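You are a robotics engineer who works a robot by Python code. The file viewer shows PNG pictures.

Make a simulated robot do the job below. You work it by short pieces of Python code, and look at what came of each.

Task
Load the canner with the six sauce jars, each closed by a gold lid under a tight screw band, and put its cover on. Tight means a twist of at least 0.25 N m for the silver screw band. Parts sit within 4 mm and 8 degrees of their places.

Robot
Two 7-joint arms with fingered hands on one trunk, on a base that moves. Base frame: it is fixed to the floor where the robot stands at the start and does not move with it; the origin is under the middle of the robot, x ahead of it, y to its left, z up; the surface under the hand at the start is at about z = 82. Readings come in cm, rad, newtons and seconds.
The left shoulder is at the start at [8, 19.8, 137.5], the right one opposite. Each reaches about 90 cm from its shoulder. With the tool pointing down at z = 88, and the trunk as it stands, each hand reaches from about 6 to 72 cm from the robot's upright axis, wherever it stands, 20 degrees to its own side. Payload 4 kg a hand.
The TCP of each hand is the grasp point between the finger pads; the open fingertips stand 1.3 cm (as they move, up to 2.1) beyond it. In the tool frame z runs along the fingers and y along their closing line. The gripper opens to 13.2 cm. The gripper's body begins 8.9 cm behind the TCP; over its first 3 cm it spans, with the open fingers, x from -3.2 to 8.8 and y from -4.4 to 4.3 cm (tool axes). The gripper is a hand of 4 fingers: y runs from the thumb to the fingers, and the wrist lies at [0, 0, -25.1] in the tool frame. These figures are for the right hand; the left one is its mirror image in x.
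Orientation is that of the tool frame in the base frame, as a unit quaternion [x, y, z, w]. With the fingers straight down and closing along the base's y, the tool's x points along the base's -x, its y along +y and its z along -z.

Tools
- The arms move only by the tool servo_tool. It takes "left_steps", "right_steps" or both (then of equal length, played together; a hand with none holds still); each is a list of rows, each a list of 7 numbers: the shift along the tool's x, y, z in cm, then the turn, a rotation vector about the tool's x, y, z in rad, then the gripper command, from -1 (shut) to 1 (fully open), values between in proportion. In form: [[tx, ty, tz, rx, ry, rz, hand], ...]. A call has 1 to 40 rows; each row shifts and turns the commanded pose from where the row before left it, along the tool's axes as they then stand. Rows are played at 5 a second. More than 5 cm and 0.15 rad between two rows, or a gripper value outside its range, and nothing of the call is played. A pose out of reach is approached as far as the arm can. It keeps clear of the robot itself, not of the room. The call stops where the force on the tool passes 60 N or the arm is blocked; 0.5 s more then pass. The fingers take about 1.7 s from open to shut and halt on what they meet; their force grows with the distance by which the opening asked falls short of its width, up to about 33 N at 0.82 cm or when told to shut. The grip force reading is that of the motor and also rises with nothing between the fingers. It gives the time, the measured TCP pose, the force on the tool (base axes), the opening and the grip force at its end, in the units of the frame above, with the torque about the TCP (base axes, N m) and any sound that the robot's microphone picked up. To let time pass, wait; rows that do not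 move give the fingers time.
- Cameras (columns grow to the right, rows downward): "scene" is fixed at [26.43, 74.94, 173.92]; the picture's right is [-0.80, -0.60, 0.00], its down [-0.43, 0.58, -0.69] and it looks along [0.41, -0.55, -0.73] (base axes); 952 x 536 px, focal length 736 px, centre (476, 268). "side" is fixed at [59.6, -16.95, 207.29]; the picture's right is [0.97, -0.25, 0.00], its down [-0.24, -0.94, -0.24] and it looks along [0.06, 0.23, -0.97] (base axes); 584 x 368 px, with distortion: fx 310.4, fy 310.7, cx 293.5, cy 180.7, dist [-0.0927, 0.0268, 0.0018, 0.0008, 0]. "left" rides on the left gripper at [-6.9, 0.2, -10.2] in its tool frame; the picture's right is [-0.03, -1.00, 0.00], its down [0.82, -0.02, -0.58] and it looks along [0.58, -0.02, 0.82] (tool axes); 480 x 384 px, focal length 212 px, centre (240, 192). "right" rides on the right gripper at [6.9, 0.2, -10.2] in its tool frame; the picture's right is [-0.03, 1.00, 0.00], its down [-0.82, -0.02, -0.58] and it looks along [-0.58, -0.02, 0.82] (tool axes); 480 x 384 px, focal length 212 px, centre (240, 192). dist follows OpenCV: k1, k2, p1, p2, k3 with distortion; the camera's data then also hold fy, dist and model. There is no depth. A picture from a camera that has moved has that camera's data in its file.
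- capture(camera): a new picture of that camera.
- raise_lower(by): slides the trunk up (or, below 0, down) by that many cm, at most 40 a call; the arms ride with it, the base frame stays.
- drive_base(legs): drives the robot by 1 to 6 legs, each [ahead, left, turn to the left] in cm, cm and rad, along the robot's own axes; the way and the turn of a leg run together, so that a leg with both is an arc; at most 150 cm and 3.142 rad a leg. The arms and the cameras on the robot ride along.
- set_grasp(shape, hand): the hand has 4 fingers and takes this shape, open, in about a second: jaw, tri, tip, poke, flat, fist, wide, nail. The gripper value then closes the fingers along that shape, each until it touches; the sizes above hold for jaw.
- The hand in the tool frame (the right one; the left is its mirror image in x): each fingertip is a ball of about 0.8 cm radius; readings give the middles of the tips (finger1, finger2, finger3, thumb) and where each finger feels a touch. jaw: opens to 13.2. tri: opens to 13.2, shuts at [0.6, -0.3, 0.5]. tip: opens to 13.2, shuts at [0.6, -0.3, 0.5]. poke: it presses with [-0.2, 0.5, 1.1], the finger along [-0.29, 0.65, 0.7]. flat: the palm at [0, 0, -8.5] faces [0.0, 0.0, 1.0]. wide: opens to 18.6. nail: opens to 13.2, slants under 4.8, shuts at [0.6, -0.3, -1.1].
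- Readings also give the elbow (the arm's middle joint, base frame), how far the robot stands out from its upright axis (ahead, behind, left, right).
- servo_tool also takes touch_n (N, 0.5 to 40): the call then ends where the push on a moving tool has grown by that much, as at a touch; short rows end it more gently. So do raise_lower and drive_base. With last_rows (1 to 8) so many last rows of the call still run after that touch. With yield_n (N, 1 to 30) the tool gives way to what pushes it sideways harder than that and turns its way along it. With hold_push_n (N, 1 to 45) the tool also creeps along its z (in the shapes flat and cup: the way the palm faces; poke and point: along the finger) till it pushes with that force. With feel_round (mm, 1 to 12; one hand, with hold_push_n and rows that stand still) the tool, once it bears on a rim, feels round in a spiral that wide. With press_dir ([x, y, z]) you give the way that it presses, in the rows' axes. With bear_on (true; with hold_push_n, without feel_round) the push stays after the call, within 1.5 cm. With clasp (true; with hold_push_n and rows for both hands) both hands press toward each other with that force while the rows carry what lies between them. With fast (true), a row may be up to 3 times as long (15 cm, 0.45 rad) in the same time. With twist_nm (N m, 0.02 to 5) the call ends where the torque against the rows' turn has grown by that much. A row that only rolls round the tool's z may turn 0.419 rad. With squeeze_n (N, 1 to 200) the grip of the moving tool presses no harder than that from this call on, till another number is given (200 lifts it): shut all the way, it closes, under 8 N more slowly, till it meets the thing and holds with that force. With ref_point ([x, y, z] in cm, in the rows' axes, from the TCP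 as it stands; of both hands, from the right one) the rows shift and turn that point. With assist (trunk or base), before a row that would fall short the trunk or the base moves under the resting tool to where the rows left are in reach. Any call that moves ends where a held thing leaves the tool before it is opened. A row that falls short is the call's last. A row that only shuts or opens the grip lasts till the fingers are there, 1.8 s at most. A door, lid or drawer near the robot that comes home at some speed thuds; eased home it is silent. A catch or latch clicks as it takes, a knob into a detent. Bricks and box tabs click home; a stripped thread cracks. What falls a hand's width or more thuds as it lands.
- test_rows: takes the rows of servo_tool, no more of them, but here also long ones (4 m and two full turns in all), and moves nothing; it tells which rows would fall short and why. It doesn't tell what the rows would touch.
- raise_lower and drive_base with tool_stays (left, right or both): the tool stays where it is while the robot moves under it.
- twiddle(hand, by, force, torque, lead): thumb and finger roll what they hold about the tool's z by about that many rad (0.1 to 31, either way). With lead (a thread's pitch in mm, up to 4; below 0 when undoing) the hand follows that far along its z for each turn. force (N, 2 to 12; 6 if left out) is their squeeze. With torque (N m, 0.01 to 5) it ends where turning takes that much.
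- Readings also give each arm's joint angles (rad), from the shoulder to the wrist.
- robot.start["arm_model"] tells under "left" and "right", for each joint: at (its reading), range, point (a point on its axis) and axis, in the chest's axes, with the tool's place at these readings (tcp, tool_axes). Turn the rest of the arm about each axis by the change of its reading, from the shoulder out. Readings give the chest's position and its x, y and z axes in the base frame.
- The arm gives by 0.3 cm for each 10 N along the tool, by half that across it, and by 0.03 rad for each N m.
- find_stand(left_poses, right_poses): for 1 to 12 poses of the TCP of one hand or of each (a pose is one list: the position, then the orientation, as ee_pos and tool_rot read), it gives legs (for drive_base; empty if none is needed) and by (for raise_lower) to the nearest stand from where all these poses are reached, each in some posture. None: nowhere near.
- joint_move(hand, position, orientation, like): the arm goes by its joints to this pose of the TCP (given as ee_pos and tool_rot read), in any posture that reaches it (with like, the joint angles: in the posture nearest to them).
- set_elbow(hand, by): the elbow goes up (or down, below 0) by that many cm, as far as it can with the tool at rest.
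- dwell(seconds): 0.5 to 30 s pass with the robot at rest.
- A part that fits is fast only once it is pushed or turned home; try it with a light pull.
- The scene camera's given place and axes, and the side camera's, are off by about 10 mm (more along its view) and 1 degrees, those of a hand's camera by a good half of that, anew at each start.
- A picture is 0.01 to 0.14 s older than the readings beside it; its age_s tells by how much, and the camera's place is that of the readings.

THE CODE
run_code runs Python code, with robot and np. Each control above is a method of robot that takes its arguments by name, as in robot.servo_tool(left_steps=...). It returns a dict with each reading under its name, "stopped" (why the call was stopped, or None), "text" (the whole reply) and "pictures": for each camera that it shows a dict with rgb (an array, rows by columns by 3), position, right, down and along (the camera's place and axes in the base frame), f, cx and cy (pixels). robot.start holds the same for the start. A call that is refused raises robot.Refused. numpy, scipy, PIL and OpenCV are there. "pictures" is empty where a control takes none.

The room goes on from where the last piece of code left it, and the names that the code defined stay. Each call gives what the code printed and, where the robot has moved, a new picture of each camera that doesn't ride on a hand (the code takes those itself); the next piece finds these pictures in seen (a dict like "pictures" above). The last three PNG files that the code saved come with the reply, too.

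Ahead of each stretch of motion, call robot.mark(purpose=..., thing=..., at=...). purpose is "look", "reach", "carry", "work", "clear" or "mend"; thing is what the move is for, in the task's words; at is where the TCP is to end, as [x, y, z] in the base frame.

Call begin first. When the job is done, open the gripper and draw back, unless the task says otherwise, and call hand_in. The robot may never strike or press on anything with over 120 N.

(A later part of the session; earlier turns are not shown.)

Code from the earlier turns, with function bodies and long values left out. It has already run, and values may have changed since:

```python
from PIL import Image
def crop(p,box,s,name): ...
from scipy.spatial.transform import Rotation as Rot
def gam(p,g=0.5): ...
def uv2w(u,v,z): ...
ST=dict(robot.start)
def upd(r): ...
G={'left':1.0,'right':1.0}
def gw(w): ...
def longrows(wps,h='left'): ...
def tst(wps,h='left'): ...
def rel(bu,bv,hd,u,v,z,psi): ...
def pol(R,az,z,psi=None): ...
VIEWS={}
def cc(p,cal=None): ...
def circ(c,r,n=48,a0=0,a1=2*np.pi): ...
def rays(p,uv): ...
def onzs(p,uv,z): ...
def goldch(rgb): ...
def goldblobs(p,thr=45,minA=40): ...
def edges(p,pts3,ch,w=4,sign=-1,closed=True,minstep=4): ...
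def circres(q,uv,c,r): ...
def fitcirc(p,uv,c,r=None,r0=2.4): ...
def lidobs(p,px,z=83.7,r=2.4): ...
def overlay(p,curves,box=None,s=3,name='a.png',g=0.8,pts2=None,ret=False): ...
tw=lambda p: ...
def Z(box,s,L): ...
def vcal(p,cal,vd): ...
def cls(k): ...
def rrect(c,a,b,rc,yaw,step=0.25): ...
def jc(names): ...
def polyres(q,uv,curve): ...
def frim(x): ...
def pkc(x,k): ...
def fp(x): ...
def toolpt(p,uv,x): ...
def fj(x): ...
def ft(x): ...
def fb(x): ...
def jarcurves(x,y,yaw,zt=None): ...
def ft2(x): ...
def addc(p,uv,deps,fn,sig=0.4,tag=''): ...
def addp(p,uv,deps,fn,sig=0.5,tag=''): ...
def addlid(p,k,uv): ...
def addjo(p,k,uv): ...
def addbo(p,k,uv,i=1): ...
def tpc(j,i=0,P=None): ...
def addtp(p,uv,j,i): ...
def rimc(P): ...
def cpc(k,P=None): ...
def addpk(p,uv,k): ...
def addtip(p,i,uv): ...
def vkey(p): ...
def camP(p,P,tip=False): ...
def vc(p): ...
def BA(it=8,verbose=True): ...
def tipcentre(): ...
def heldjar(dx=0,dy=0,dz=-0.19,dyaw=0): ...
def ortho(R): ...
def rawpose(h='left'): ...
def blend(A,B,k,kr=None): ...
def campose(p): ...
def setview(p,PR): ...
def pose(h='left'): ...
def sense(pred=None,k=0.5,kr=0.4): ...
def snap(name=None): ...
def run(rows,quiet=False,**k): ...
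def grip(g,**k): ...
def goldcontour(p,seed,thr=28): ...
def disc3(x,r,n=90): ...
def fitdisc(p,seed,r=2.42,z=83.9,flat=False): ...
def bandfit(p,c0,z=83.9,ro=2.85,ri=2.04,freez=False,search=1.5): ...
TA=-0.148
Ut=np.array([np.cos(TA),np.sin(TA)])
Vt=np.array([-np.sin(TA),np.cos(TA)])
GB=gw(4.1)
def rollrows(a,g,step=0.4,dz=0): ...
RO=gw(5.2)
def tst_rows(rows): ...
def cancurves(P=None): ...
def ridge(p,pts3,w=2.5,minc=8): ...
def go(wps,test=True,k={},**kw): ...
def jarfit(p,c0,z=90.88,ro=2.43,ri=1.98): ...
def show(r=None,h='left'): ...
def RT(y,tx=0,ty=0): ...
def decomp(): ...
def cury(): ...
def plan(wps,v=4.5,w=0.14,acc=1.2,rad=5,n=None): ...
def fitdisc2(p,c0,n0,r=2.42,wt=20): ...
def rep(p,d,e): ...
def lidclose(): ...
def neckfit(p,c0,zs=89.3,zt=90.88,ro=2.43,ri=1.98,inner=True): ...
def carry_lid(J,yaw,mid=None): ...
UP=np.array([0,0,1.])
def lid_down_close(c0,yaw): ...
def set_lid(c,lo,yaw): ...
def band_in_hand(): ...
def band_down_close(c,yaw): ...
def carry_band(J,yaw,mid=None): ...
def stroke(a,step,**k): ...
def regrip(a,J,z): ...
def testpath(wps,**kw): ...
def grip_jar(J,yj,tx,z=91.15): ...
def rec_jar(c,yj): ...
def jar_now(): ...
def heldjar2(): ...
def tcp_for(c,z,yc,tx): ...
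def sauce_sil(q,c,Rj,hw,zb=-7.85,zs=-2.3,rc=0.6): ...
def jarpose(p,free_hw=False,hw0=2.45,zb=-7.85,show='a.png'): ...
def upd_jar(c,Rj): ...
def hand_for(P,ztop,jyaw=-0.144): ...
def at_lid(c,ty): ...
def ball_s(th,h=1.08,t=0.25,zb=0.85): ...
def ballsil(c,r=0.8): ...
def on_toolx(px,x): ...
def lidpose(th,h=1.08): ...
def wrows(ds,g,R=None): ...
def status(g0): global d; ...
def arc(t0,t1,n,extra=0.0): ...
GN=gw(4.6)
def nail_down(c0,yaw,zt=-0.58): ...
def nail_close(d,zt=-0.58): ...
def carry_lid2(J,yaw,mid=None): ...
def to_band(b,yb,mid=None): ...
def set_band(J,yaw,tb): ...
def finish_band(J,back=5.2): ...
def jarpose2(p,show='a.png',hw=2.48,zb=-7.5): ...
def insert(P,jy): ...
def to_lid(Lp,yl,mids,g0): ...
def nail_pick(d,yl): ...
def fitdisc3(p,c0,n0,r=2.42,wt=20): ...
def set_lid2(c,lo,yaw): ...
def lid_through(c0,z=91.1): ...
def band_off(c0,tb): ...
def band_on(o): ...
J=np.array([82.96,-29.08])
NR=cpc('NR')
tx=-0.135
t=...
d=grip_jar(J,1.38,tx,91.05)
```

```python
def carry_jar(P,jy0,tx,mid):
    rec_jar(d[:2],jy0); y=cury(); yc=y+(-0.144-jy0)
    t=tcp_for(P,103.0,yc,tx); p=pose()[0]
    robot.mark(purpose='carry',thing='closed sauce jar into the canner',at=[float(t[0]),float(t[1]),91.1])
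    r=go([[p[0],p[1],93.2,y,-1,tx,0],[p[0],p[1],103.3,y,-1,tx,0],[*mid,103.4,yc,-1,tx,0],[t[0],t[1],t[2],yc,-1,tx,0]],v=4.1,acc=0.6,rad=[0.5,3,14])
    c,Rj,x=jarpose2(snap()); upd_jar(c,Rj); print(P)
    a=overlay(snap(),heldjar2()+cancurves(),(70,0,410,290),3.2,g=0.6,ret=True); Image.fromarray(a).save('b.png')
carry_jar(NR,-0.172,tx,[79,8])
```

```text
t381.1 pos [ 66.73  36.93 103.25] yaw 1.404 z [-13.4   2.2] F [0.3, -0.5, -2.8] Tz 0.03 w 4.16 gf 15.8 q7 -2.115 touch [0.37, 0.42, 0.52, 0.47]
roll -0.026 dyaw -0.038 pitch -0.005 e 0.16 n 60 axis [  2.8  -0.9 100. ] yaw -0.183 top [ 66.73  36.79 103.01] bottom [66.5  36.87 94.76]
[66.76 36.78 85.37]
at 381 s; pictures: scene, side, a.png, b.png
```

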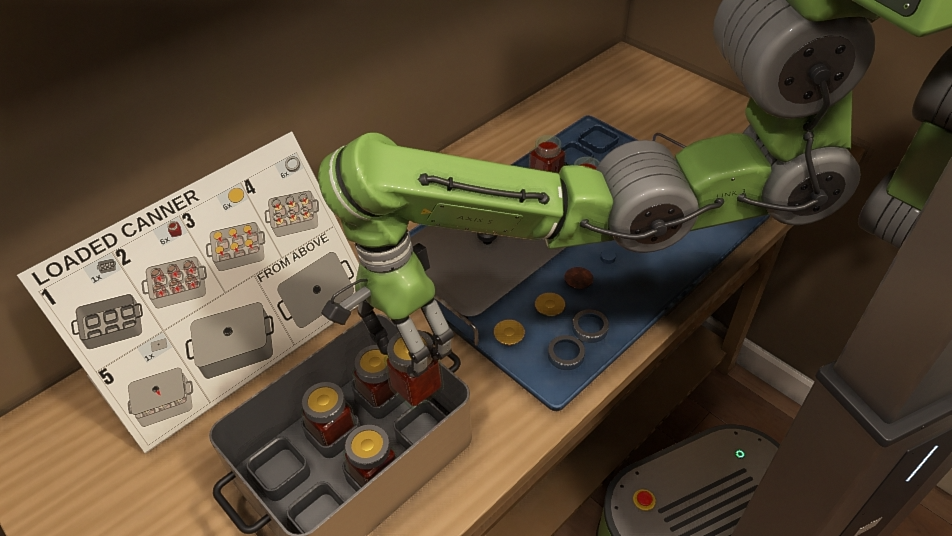

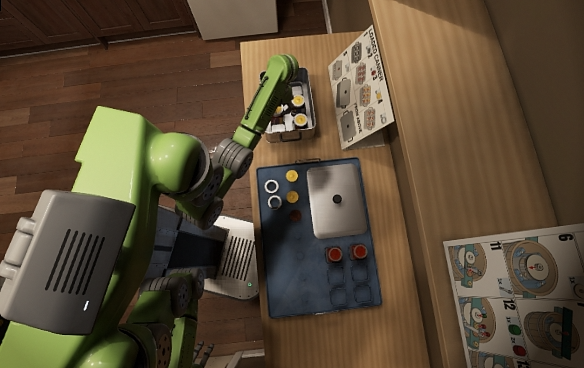

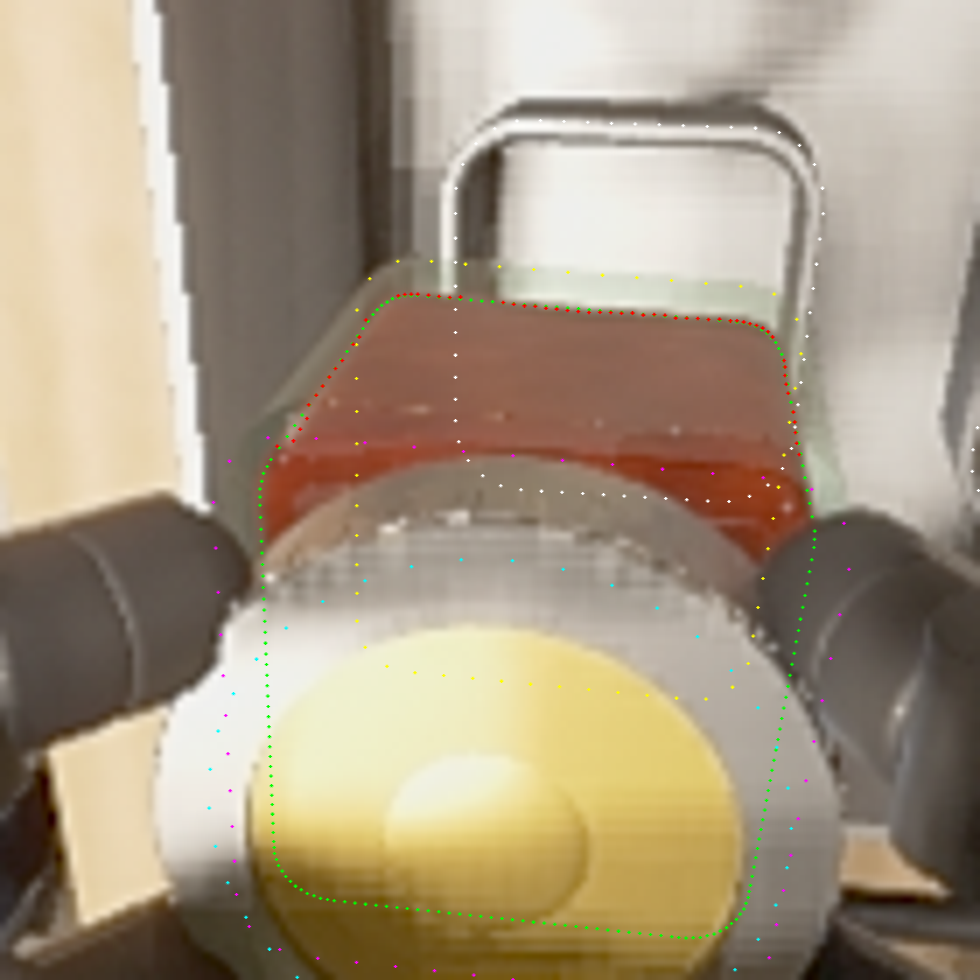

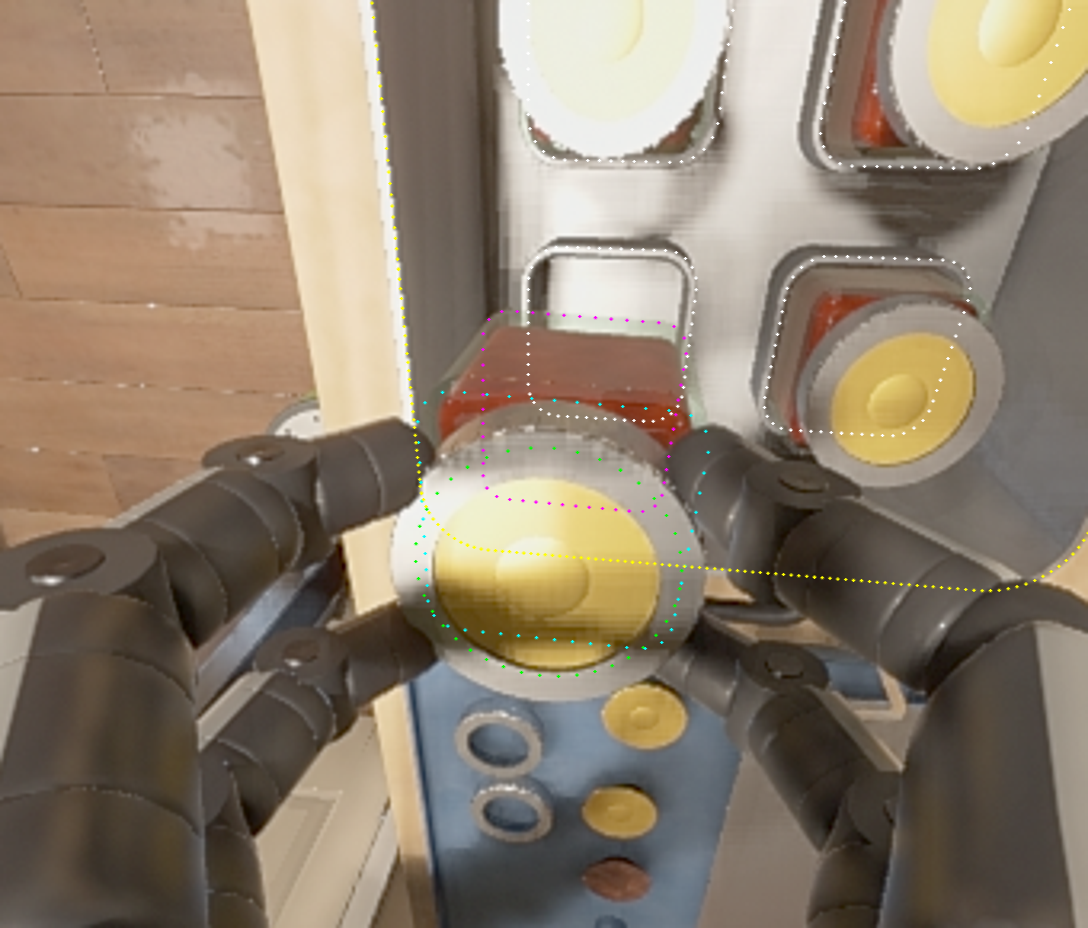

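```python
def lower_jar(P,jy=-0.144):
    w1=hand_for(P,98.5,jy); w2=hand_for(P,94.45,jy); print(np.round(w2,3))
    r=go([w1,w2],v=2.5,acc=0.6,rad=2)
    c,Rj,x=jarpose2(snap()); print('kept',jar_now()[0],P)
P=NR[:2]-0.05*Ut[:2]-0.05*Vt[:2]
lower_jar(P)
```

```text
[66.69 36.87 94.69  1.44 -1.   -0.11  0.01]
t383.0 pos [66.69 36.88 94.67] yaw 1.442 z [-10.7   0.9] F [1.0, -0.1, -2.9] Tz 0.03 w 4.16 gf 16.2 q7 -1.876 touch [0.42, 0.45, 0.44, 0.57]
roll 0.003 dyaw 0.014 pitch 0.000 e 0.10 n 50 axis [ -0.2   0.1 100. ] yaw -0.130 top [66.7  36.75 94.43] bottom [66.71 36.75 86.17]
kept [66.7  36.75 94.43] [66.7  36.74]
at 383 s; pictures: scene, side, a.png
```

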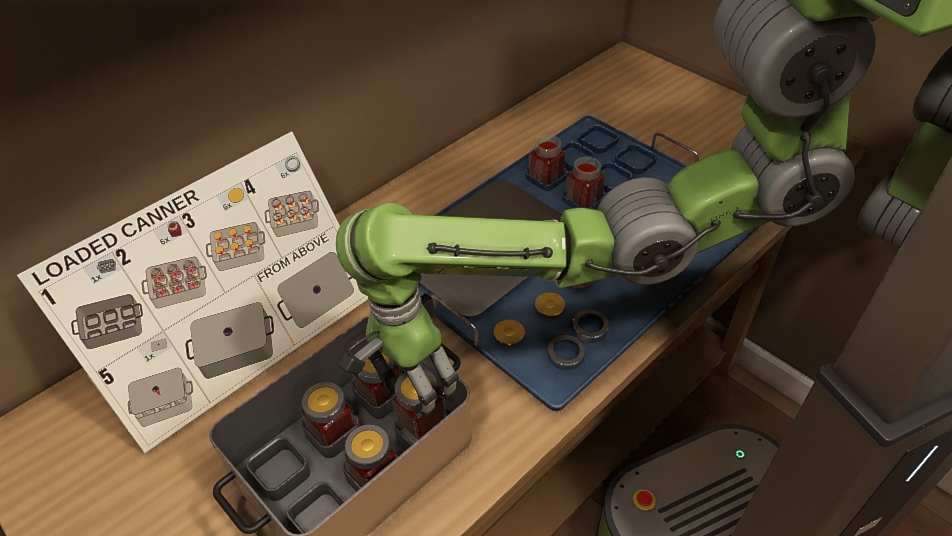

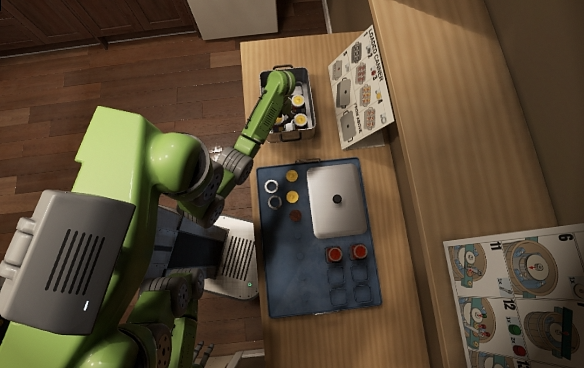

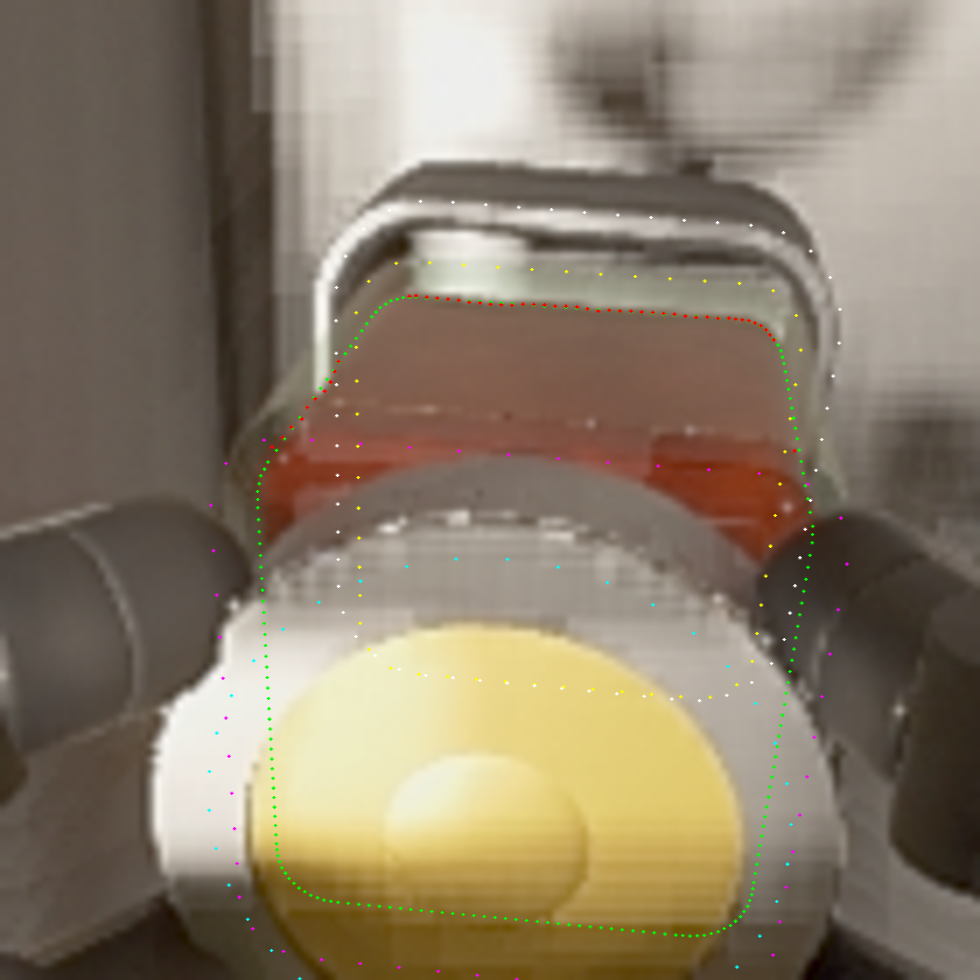

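```python
z=insert(NR[:2]-0.12*Ut[:2]-0.10*Vt[:2],-0.15)
```

```text
t385.4 pos [66.52 36.94 91.08] yaw 1.434 z [-10.9   1.2] F [-0.9, 2.7, -2.4] Tz -0.02 w 4.13 gf 16.8 q7 -1.798 touch [0.39, 0.46, 0.45, 0.52]
   > stopped in row 8 (left hand): the force on the tool changed by as much as was asked; the commanded pose now lies on the row's line
jar rim z 90.84875783055043 [66.53 36.8  90.85]
at 385 s; pictures: scene, side, a.png
```

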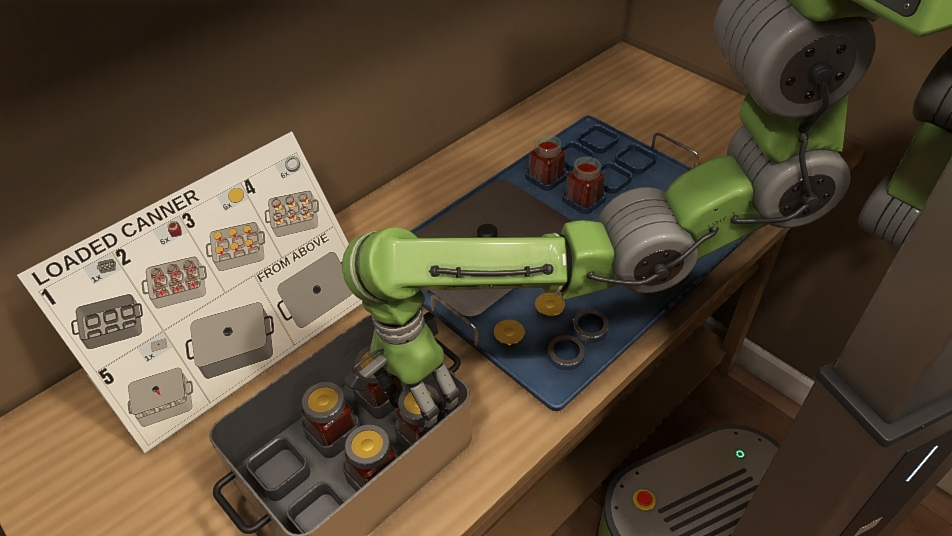

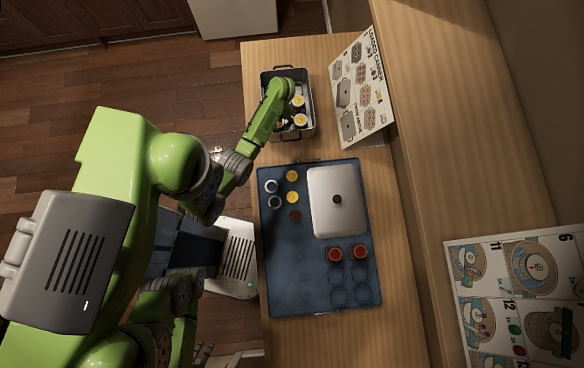

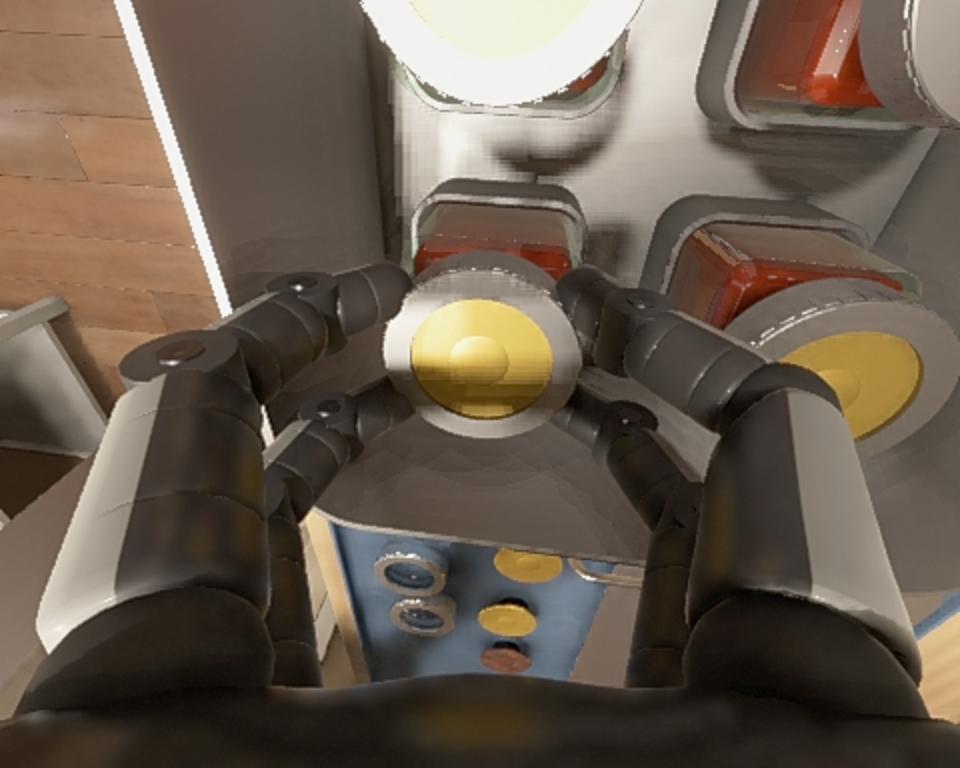

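```python
robot.mark(purpose='clear',thing='closed sauce jar, now in the canner',at=[76.0,10.0,97.0])
r=grip(gw(5.0))
d,e=fitdisc3(snap(),pose()[0],UP,r=2.04); rep(snap(),d,e)
p=pose()[0]; y,tx,ty=decomp()
r=go([[p[0]+0.12,p[1],97.5,y,gw(5.0),tx,ty],[76,24,97.5,2.2,gw(8),0,0],[77,10,96.5,2.9,gw(11),0,0]],v=4.2,acc=0.9,rad=[3,8],k=dict(squeeze_n=12))
B1=np.array(ST['robot x, y, heading'])
def from_stand(S2,w):
    a=B1[2]-S2[2]; c,s=np.cos(a),np.sin(a); q=np.array(w[:2])-S2[:2]
    return [B1[0]+c*q[0]-s*q[1],B1[1]+s*q[0]+c*q[1],w[2],w[3]+a,*w[4:]]
J4=np.array([84.25,-21.25]); J3=np.array([74.9,-19.9]); FL=cpc('FL'); NL=cpc('NL'); LB=np.array([65.2,6.5]); LA=np.array([67.2,15.1]); bB=np.array([57.7,6.1]); bA=np.array([57.9,12.85])
for u_,v_ in ((27.2,0.3),(26.5,0.0)):
    S2=np.r_[uv2w(u_,v_,0)[:2],-0.136]; print(S2)
    for nm,W in (('lidB-jar4',[[*LB,89,3.4,0],[*LB,83.4,3.4,0],[*LB,94,3.4,0],[*J4,94,3.6,0],[*J4,90.6,3.6,0]]),
                 ('bandB',[[*J4,94,3.6,0],[*bB,92,4.4,0],[*bB,84.1,4.4,0],[*bB,95,4.4,0],[*J4,95,4.2,0],[*J4,91,4.2,0]]),
                 ('screw4',[[*J4,94,3.6,0],[*J4,91,3.6,0],[*J4,91,-1.0,0]]),
                 ('jar4-FL',[[*J4,91,1.4,0,0.135,0],[*J4,103.3,1.4,0,0.135,0],[83,15,103.3,1.4,0,0.135,0],[*FL[:2],103.3,1.43,0,0.135,0],[*FL[:2],91,1.43,0,0.135,0]]),
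                 ('lidA-jar3',[[*LA,91,3.4,0],[*LA,83.4,3.4,0],[*LA,94,3.4,0],[*J3,94,3.6,0]]),
                 ('bandA',[[*J3,94,3.6,0],[*bA,91,4.0,0],[*bA,84.1,4.0,0],[*bA,93,4.0,0],[*J3,95,4.4,0]]),
                 ('jar3-NL',[[*J3,91,1.4,0,-0.135,0],[*J3,103.3,1.4,0,-0.135,0],[81,18,103.3,1.4,0,-0.135,0],[*NL[:2],103.3,1.43,0,-0.135,0],[*NL[:2],91,1.43,0,-0.135,0]]),
                 ('cover',[[82.1,0.6,92,2.0,0],[82.1,0.6,85,2.0,0],[82.1,0.6,101,2.0,0],[79,25,101,2.0,0],[72.8,45,101,2.0,0],[72.8,45,96,2.0,0]])):
        print(nm,testpath([from_stand(S2,w) for w in W],rad=1.5))
```

```text
t386.6 pos [66.62 36.87 91.09] yaw 1.434 z [-10.9   1.1] F [-0.4, 0.6, 0.1] Tz 0.01 w 4.85 gf 0.0 q7 -1.798 touch [0.35, None, None, None]
lid [66.54 36.88 91.07] tilt [ 1.53 -1.32] e0.08 in tool [-0.    0.08  0.04] n [1.9 7.4]
t391.1 pos [77.07  9.95 96.51] yaw 2.900 z [-0.1  0. ] F [-0.4, 0.0, 0.2] Tz 0.05 w 11.12 gf 0.0 q7 0.126 touch None
[26.99 -3.39 -0.14]
lidB-jar4 every row is in reach
bandB every row is in reach
screw4 every row is in reach
jar4-FL every row is in reach
lidA-jar3 every row is in reach
bandA every row is in reach
jar3-NL every row is in reach
cover every row is in reach
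[26.26 -3.59 -0.14]
lidB-jar4 every row is in reach
bandB every row is in reach
screw4 every row is in reach
jar4-FL every row is in reach
lidA-jar3 every row is in reach
bandA every row is in reach
jar3-NL every row is in reach
cover every row is in reach
at 391 s; pictures: scene, side
```

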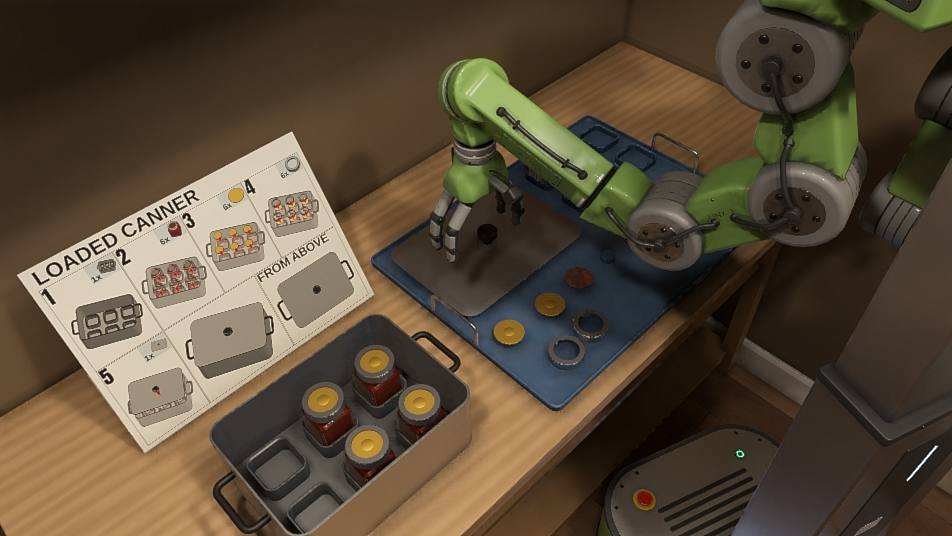

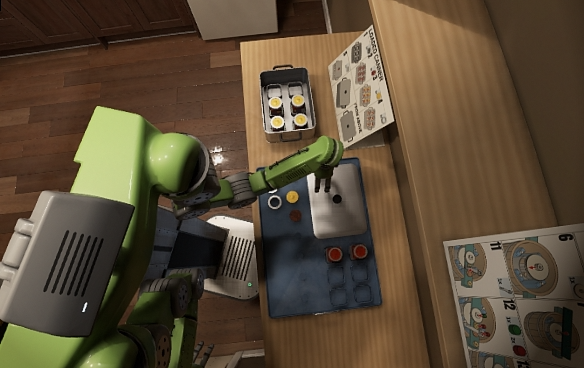

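```python
VIEWS['cov1']=snap(); Image.fromarray(gam(snap(),0.7)).resize((960,768),Image.BICUBIC).save('a.png')
S2=np.array([26.5,-3.5,-0.136]); th=S2[2]-B1[2]; q=Rot.from_euler('z',-B1[2]).apply([*(S2[:2]-B1[:2]),0])[:2]
Vm=np.array([[np.sin(th)/th,-(1-np.cos(th))/th],[(1-np.cos(th))/th,np.sin(th)/th]]); al=np.linalg.solve(Vm,q); print(al,th)
robot.mark(purpose='reach',thing='gold lid (base turns to bring the last lids and bands in reach)',at=[77.0,10.0,96.5])
r=upd(robot.drive_base(legs=[[float(al[0]),float(al[1]),float(th)]],tool_stays='left')); sense(); show(r); print(r['text'])
VIEWS['cov2']=snap()
overlay(snap(),[circ([*LB,83.96],2.42,40),circ([*LA,83.96],2.42,40),circ([82.1,0.6,86.2],1.65,30)]+cancurves(),None,2.2,'b.png',0.7)
```

```text
[0.75 3.79] 0.359
t394.8 pos [77.08  9.84 96.5 ] yaw 2.902 z [-0.2  0.2] F [-0.1, 0.2, -0.1] Tz -0.01 w 11.12 gf 0.0 q7 0.342 touch None
time: 394.8
left_ee_pos: [77.13, 9.84, 96.49]
left_tool_rot: [0.993, -0.119, -0.001, -0.001]
left_force: [-0.1, 0.2, -0.1]
left_wrist_torque: [-0.01, -0.01, -0.01]
left_width: 11.12
left_grasp_force: 0.0
left_shape: jaw
left_fingertips: [[-1.76, 6.32, 0.62], [1.92, 6.31, 0.57], [1.73, -6.17, 0.61], [-1.83, -6.29, 0.68]]
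left_joint angles: [0.012, -0.166, 0.871, 1.292, 2.032, 2.651, 0.342]
left_elbow: [48.16, 13.38, 112.41]
right_ee_pos: [34.75, -41.29, 94.1]
right_tool_rot: [0.066, 0.998, 0.001, -0.001]
right_force: [-0.4, -0.4, 0.0]
right_wrist_torque: [0.0, 0.0, 0.0]
right_width: 13.2
right_grasp_force: 0.2
right_shape: jaw
right_fingertips: [[1.81, 7.43, 0.52], [-1.84, 7.44, 0.45], [-1.81, -7.44, 0.46], [1.85, -7.38, 0.47]]
right_joint angles: [1.278, -0.611, 0.269, 2.382, 1.909, 2.791, -0.937]
right_elbow: [29.77, -12.53, 108.44]
trunk travel left (down, up): [-80.4, 3.6]
robot x, y, heading: [26.91, -3.66, -0.127]
stands out: [54.1, 27.5, 28.0, 44.3]
chest position: [26.87, -3.89, 139.4]
chest axes: [[0.9914, -0.1309, -0.0011], [0.1309, 0.9914, 0.0003], [0.001, -0.0005, 1.0]]
stops so far: 1
at 395 s; pictures: scene, side, a.png, b.png
```

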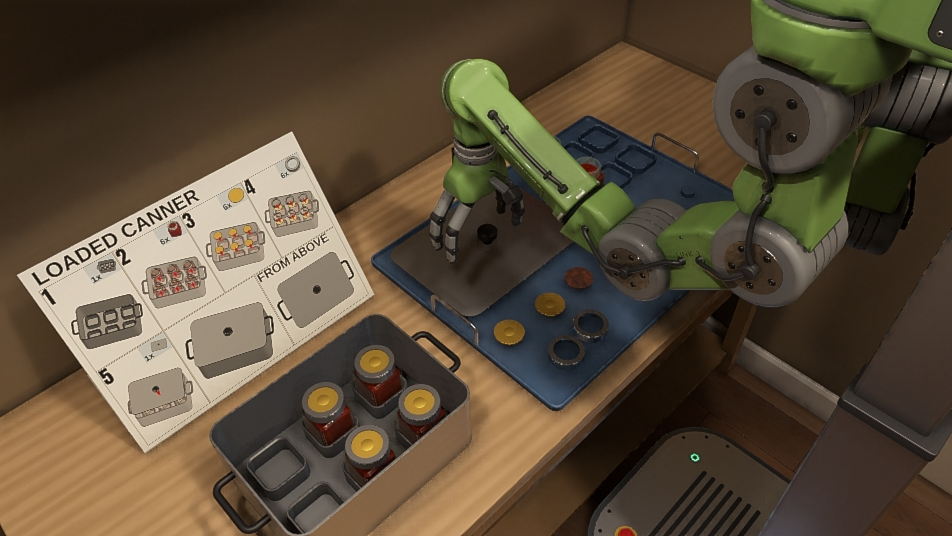

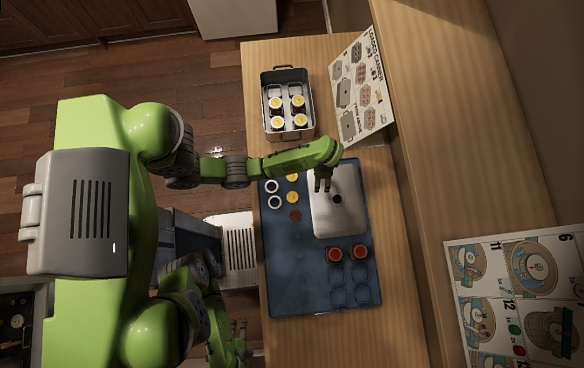

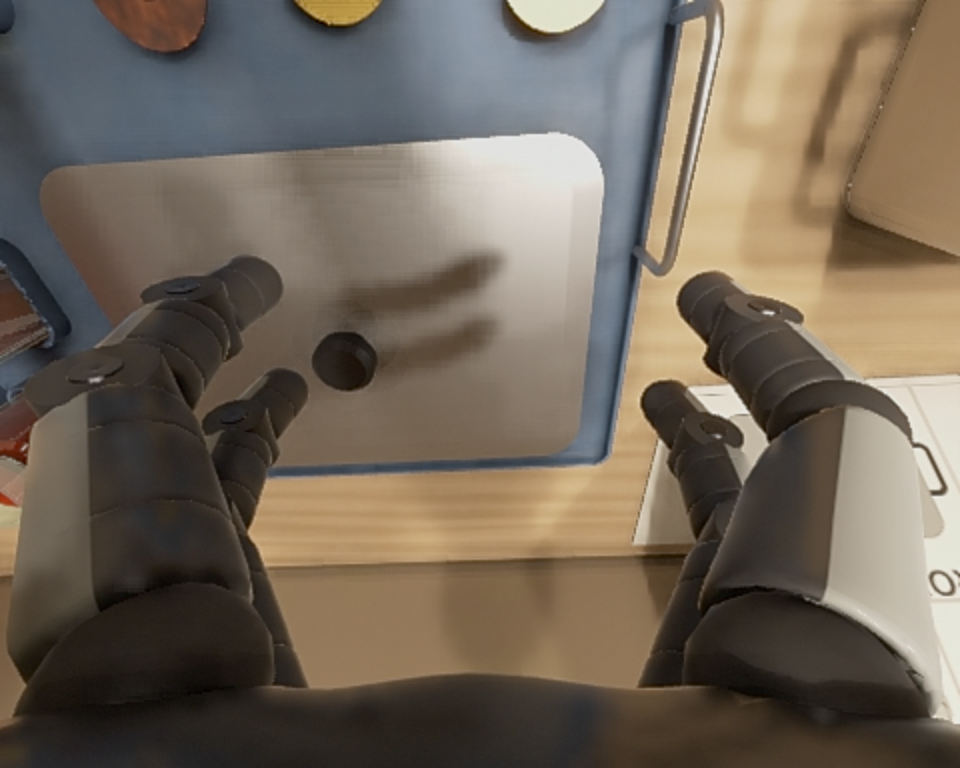

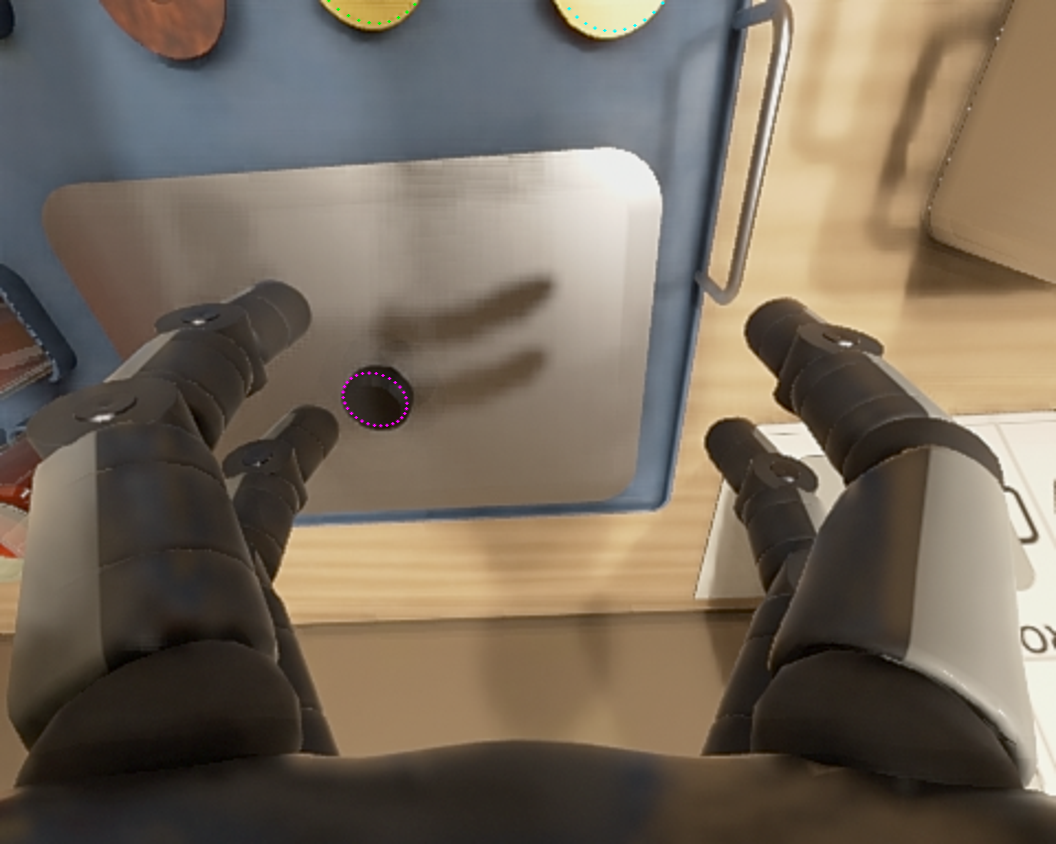

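```python
def lid_hover(Lp,yl):
    r=upd(robot.set_grasp(shape='nail',hand='left')); G['left']=1.0; sense()
    d,e=fitdisc2(snap(),np.r_[Lp,83.96],UP); rep(snap(),d,e); assert e<0.3 and np.linalg.norm(d[:2]-Lp)<0.8
    r=go([[d[0],d[1],87.6,yl,GN],[d[0],d[1],84.9,yl,GN]],v=0.5,rad=0.3)
    if abs(r['left_width']-4.55)>0.45: r=grip(GN)
    d,e=fitdisc2(snap(),d[:3],UP); rep(snap(),d,e)
    overlay(snap(),[disc3(d,2.42)],None,2.2,'a.png',0.6)
    return d
yl=3.05
robot.mark(purpose='reach',thing='gold lid',at=[65.3,6.5,83.4])
r=go([[LB[0]+0.1,LB[1],90.5,yl,1.0],[LB[0]+0.1,LB[1],88.5,yl,1.0]],v=3.5,acc=0.9,rad=2)
d=lid_hover(LB,yl)
```

```text
t396.7 pos [65.31  6.54 88.47] yaw 3.049 z [-0.  -0.2] F [0.5, -0.4, -0.6] Tz 0.02 w 13.18 gf 0.0 q7 0.855 touch None
lid [65.17  6.52 83.99] tilt [ 0.13 -1.16] e0.11 in tool [-0.14  0.04  4.49] n [-1.1  0.6]
t399.7 pos [65.17  6.53 84.89] yaw 3.053 z [0.1 0.3] F [0.4, -0.3, 0.7] Tz 0.0 w 4.77 gf 0.1 q7 0.981 touch None
lid [65.12  6.47 83.97] tilt [-0.05 -0.07] e0.10 in tool [-0.04  0.07  0.92] n [-0.1 -0.2]
at 400 s; pictures: scene, side, a.png
```

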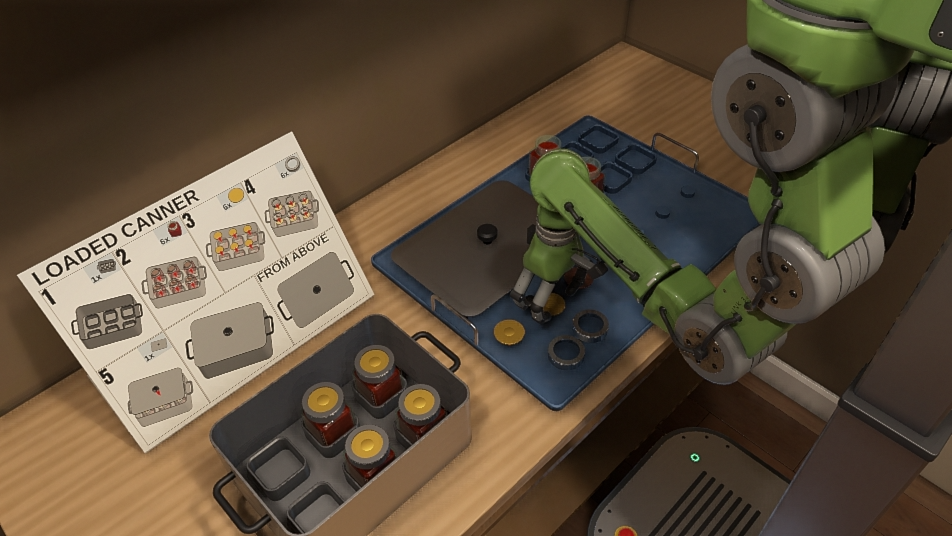

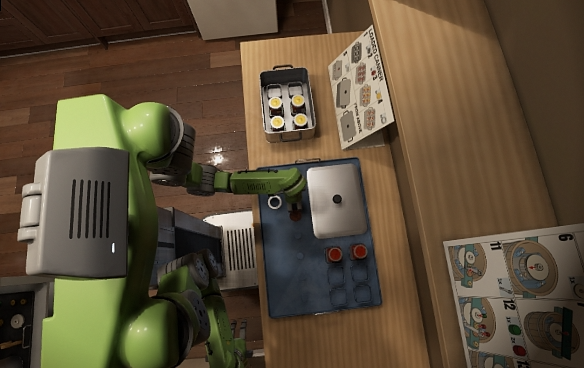

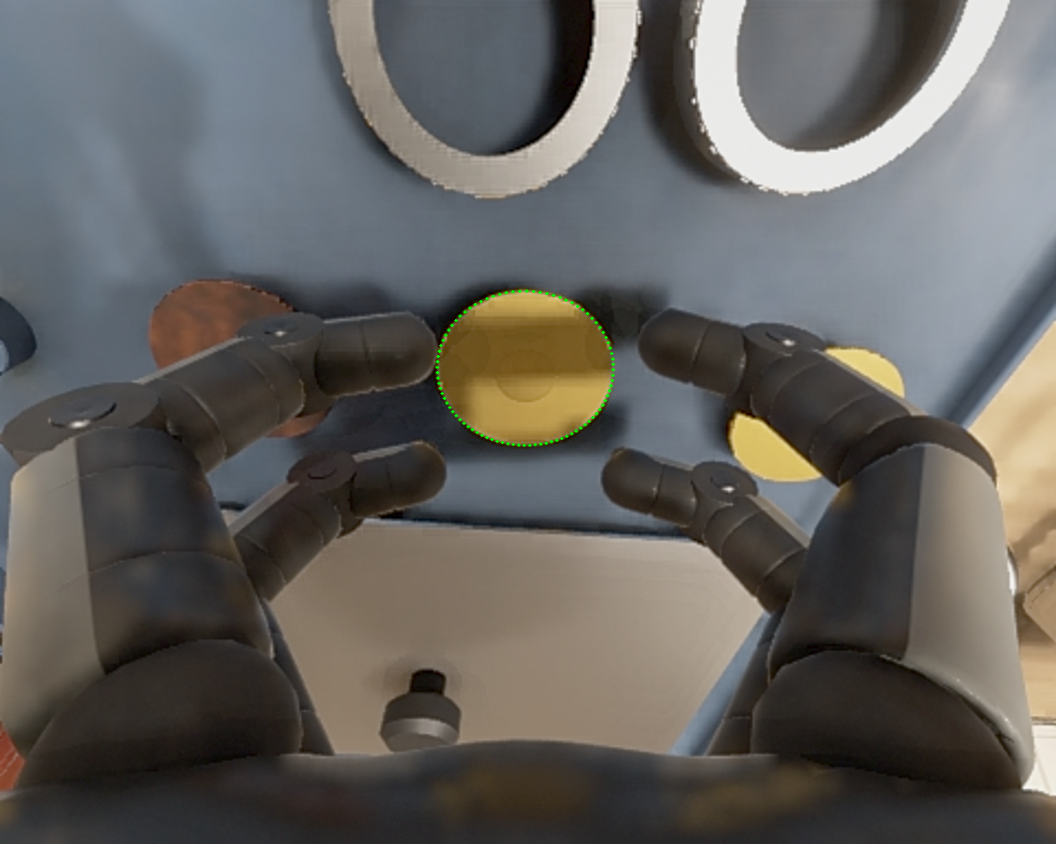

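```python
def carry_lid2(J,yaw,mid=None):
    robot.mark(purpose='carry',thing='gold lid onto the sauce jar',at=[float(J[0]),float(J[1]),90.75])
    p,R=pose(); y=cury(); lo=np.array([-0.01,-0.05,-0.47])
    w=[[p[0],p[1],94.0,y,-1]]+([] if mid is None else [[*mid,94.0,(y+yaw)/2,-1]])+[[J[0],J[1],94.0,yaw,-1],[J[0],J[1],93.2,yaw,-1]]
    r=go(w,v=3.5,acc=0.8,rad=[4]+([] if mid is None else [8])+[1.0])
    assert 2.5<r['left_width']<3.3 and r['left_grasp_force']>2.5
    p,R=pose(); c,e,ee=neckfit(snap(),J); print('neck',c,e,len(ee),'off',c-J)
    overlay(snap(),[circ(p+R@lo,2.42,80)]+jarcurves(c[0],c[1],TA,90.88),(170,70,310,230),5,'b.png',0.7,pts2=ee)
    return c,lo
VIEWS['cov3']=snap()
d=nail_pick(d,yl)
yl=3.6
c,lo=carry_lid2(J4,yl)
```

```text
lid [65.12  6.47 83.97] tilt [-0.05 -0.07] e0.10 in tool [-0.04  0.07  0.92] n [-0.1 -0.2]
t400.6 pos [65.07  6.5  83.41] yaw 3.052 z [0.1 0.4] F [-0.8, 0.9, 0.0] Tz 0.01 w 4.41 gf 0.0 q7 1.025 touch None
lid [65.16  6.46 83.87] tilt [ 0.1  -0.31] e0.19 in tool [ 0.1   0.03 -0.46] n [-0.3 -0.1]
t402.1 pos [65.07  6.45 83.32] yaw 3.053 z [0.2 0.6] F [0.2, -0.5, 3.4] Tz -0.02 w 3.04 gf 5.2 q7 1.031 touch [-0.54, -0.6, -0.47, -0.46]
lid [65.02  6.51 83.91] tilt [-0.66  0.35] e0.17 in tool [-0.05 -0.06 -0.59] n [ 0.3 -1. ]
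[[-1.86, 2.12, -1.2], [1.78, 2.2, -1.17], [1.89, -2.22, -1.05], [-1.83, -2.42, -1.03]] [[-1.44, 1.81, -0.54], [1.53, 1.8, -0.6], [1.51, -1.89, -0.47], [-1.52, -2.0, -0.46]]
t406.6 pos [ 84.2  -21.24  93.15] yaw 3.601 z [-0.2 -0.1] F [-0.7, 0.2, -0.1] Tz -0.01 w 2.68 gf 4.8 q7 2.04 touch [-0.35, -0.45, -0.4, -0.42]
neck [ 84.31 -21.27] 0.23436580406888957 61 off [ 0.06 -0.02]
at 407 s; pictures: scene, side, a.png, b.png
```

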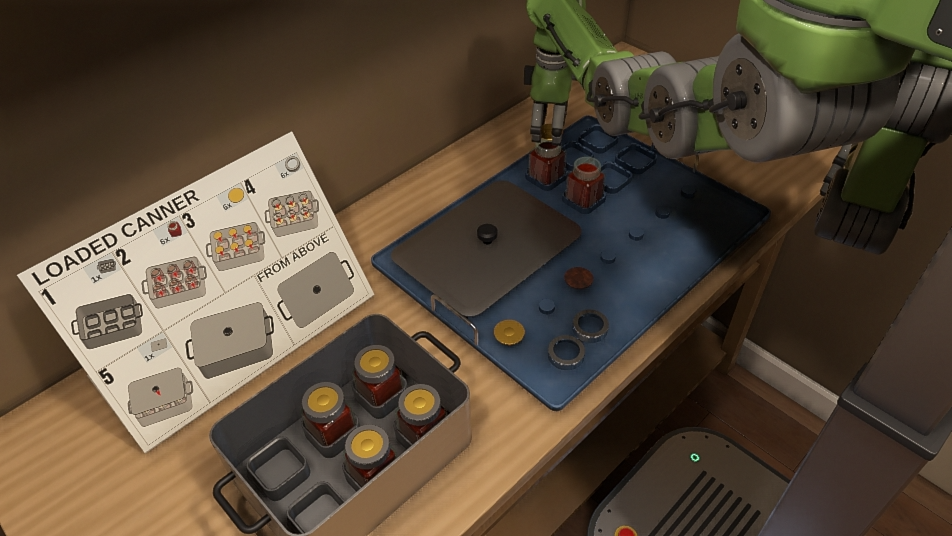

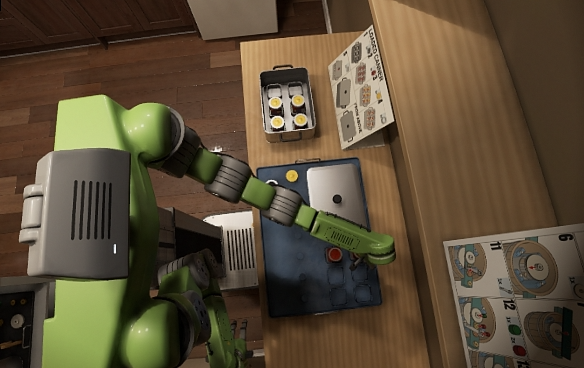

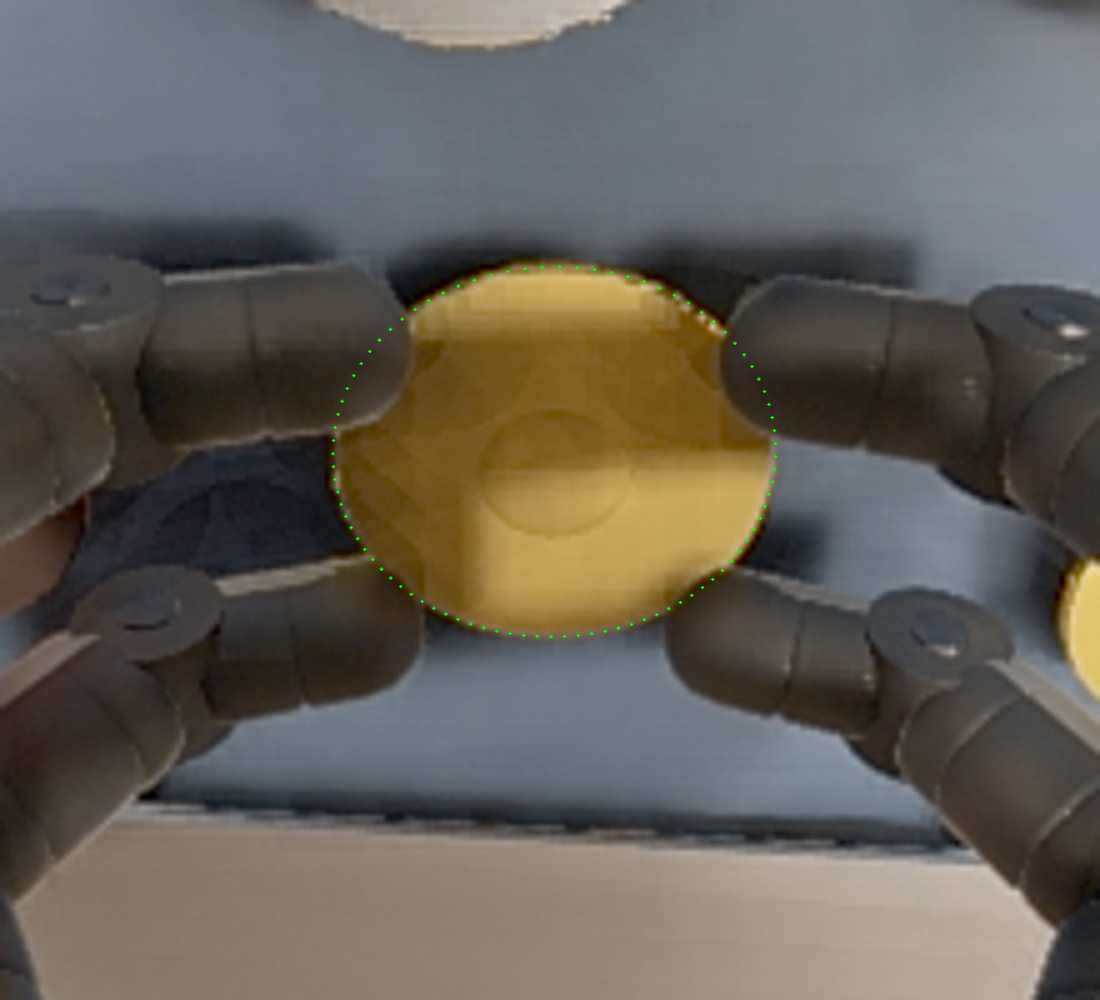

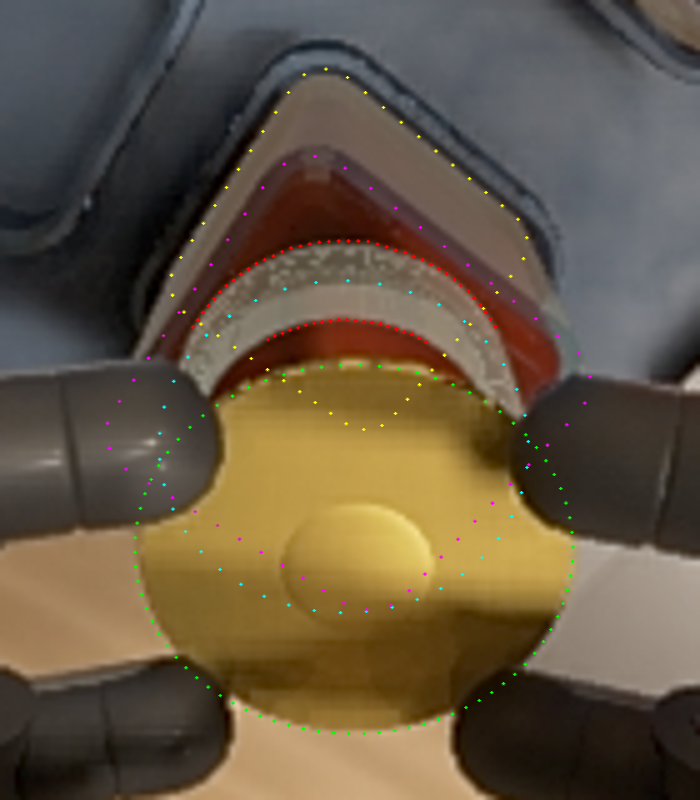

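```python
J=set_lid2(c,np.array([-0.02,-0.07,-0.4]),yl); print(J)
```

```text
t408.9 pos [ 84.41 -21.33  90.71] yaw 3.600 z [-0.4 -0.2] F [0.7, 0.6, 0.9] Tz 0.01 w 2.68 gf 5.0 q7 2.121 touch [-0.44, -0.36, -0.39, -0.44]
   > stopped in row 7 (left hand): the force on the tool changed by as much as was asked; the commanded pose now lies on the row's line
neck [ 84.24 -21.29] 0.11341453939930679 lid-neck [0.13 0.02]
t409.9 pos [ 84.47 -21.33  90.69] yaw 3.600 z [-0.4 -0.2] F [-0.8, 0.0, 0.4] Tz 0.0 w 4.78 gf 0.1 q7 2.122 touch None
lid [ 84.43 -21.3   91.13] tilt [0.08 0.23] e0.21 in tool [-0.03 -0.04 -0.44] n [-0.1  0.2]
neck [ 84.33 -21.31] 0.12694618154209886 lid-neck [0.09 0.  ]
[ 84.38 -21.31]
at 410 s; pictures: scene, side, a.png
```

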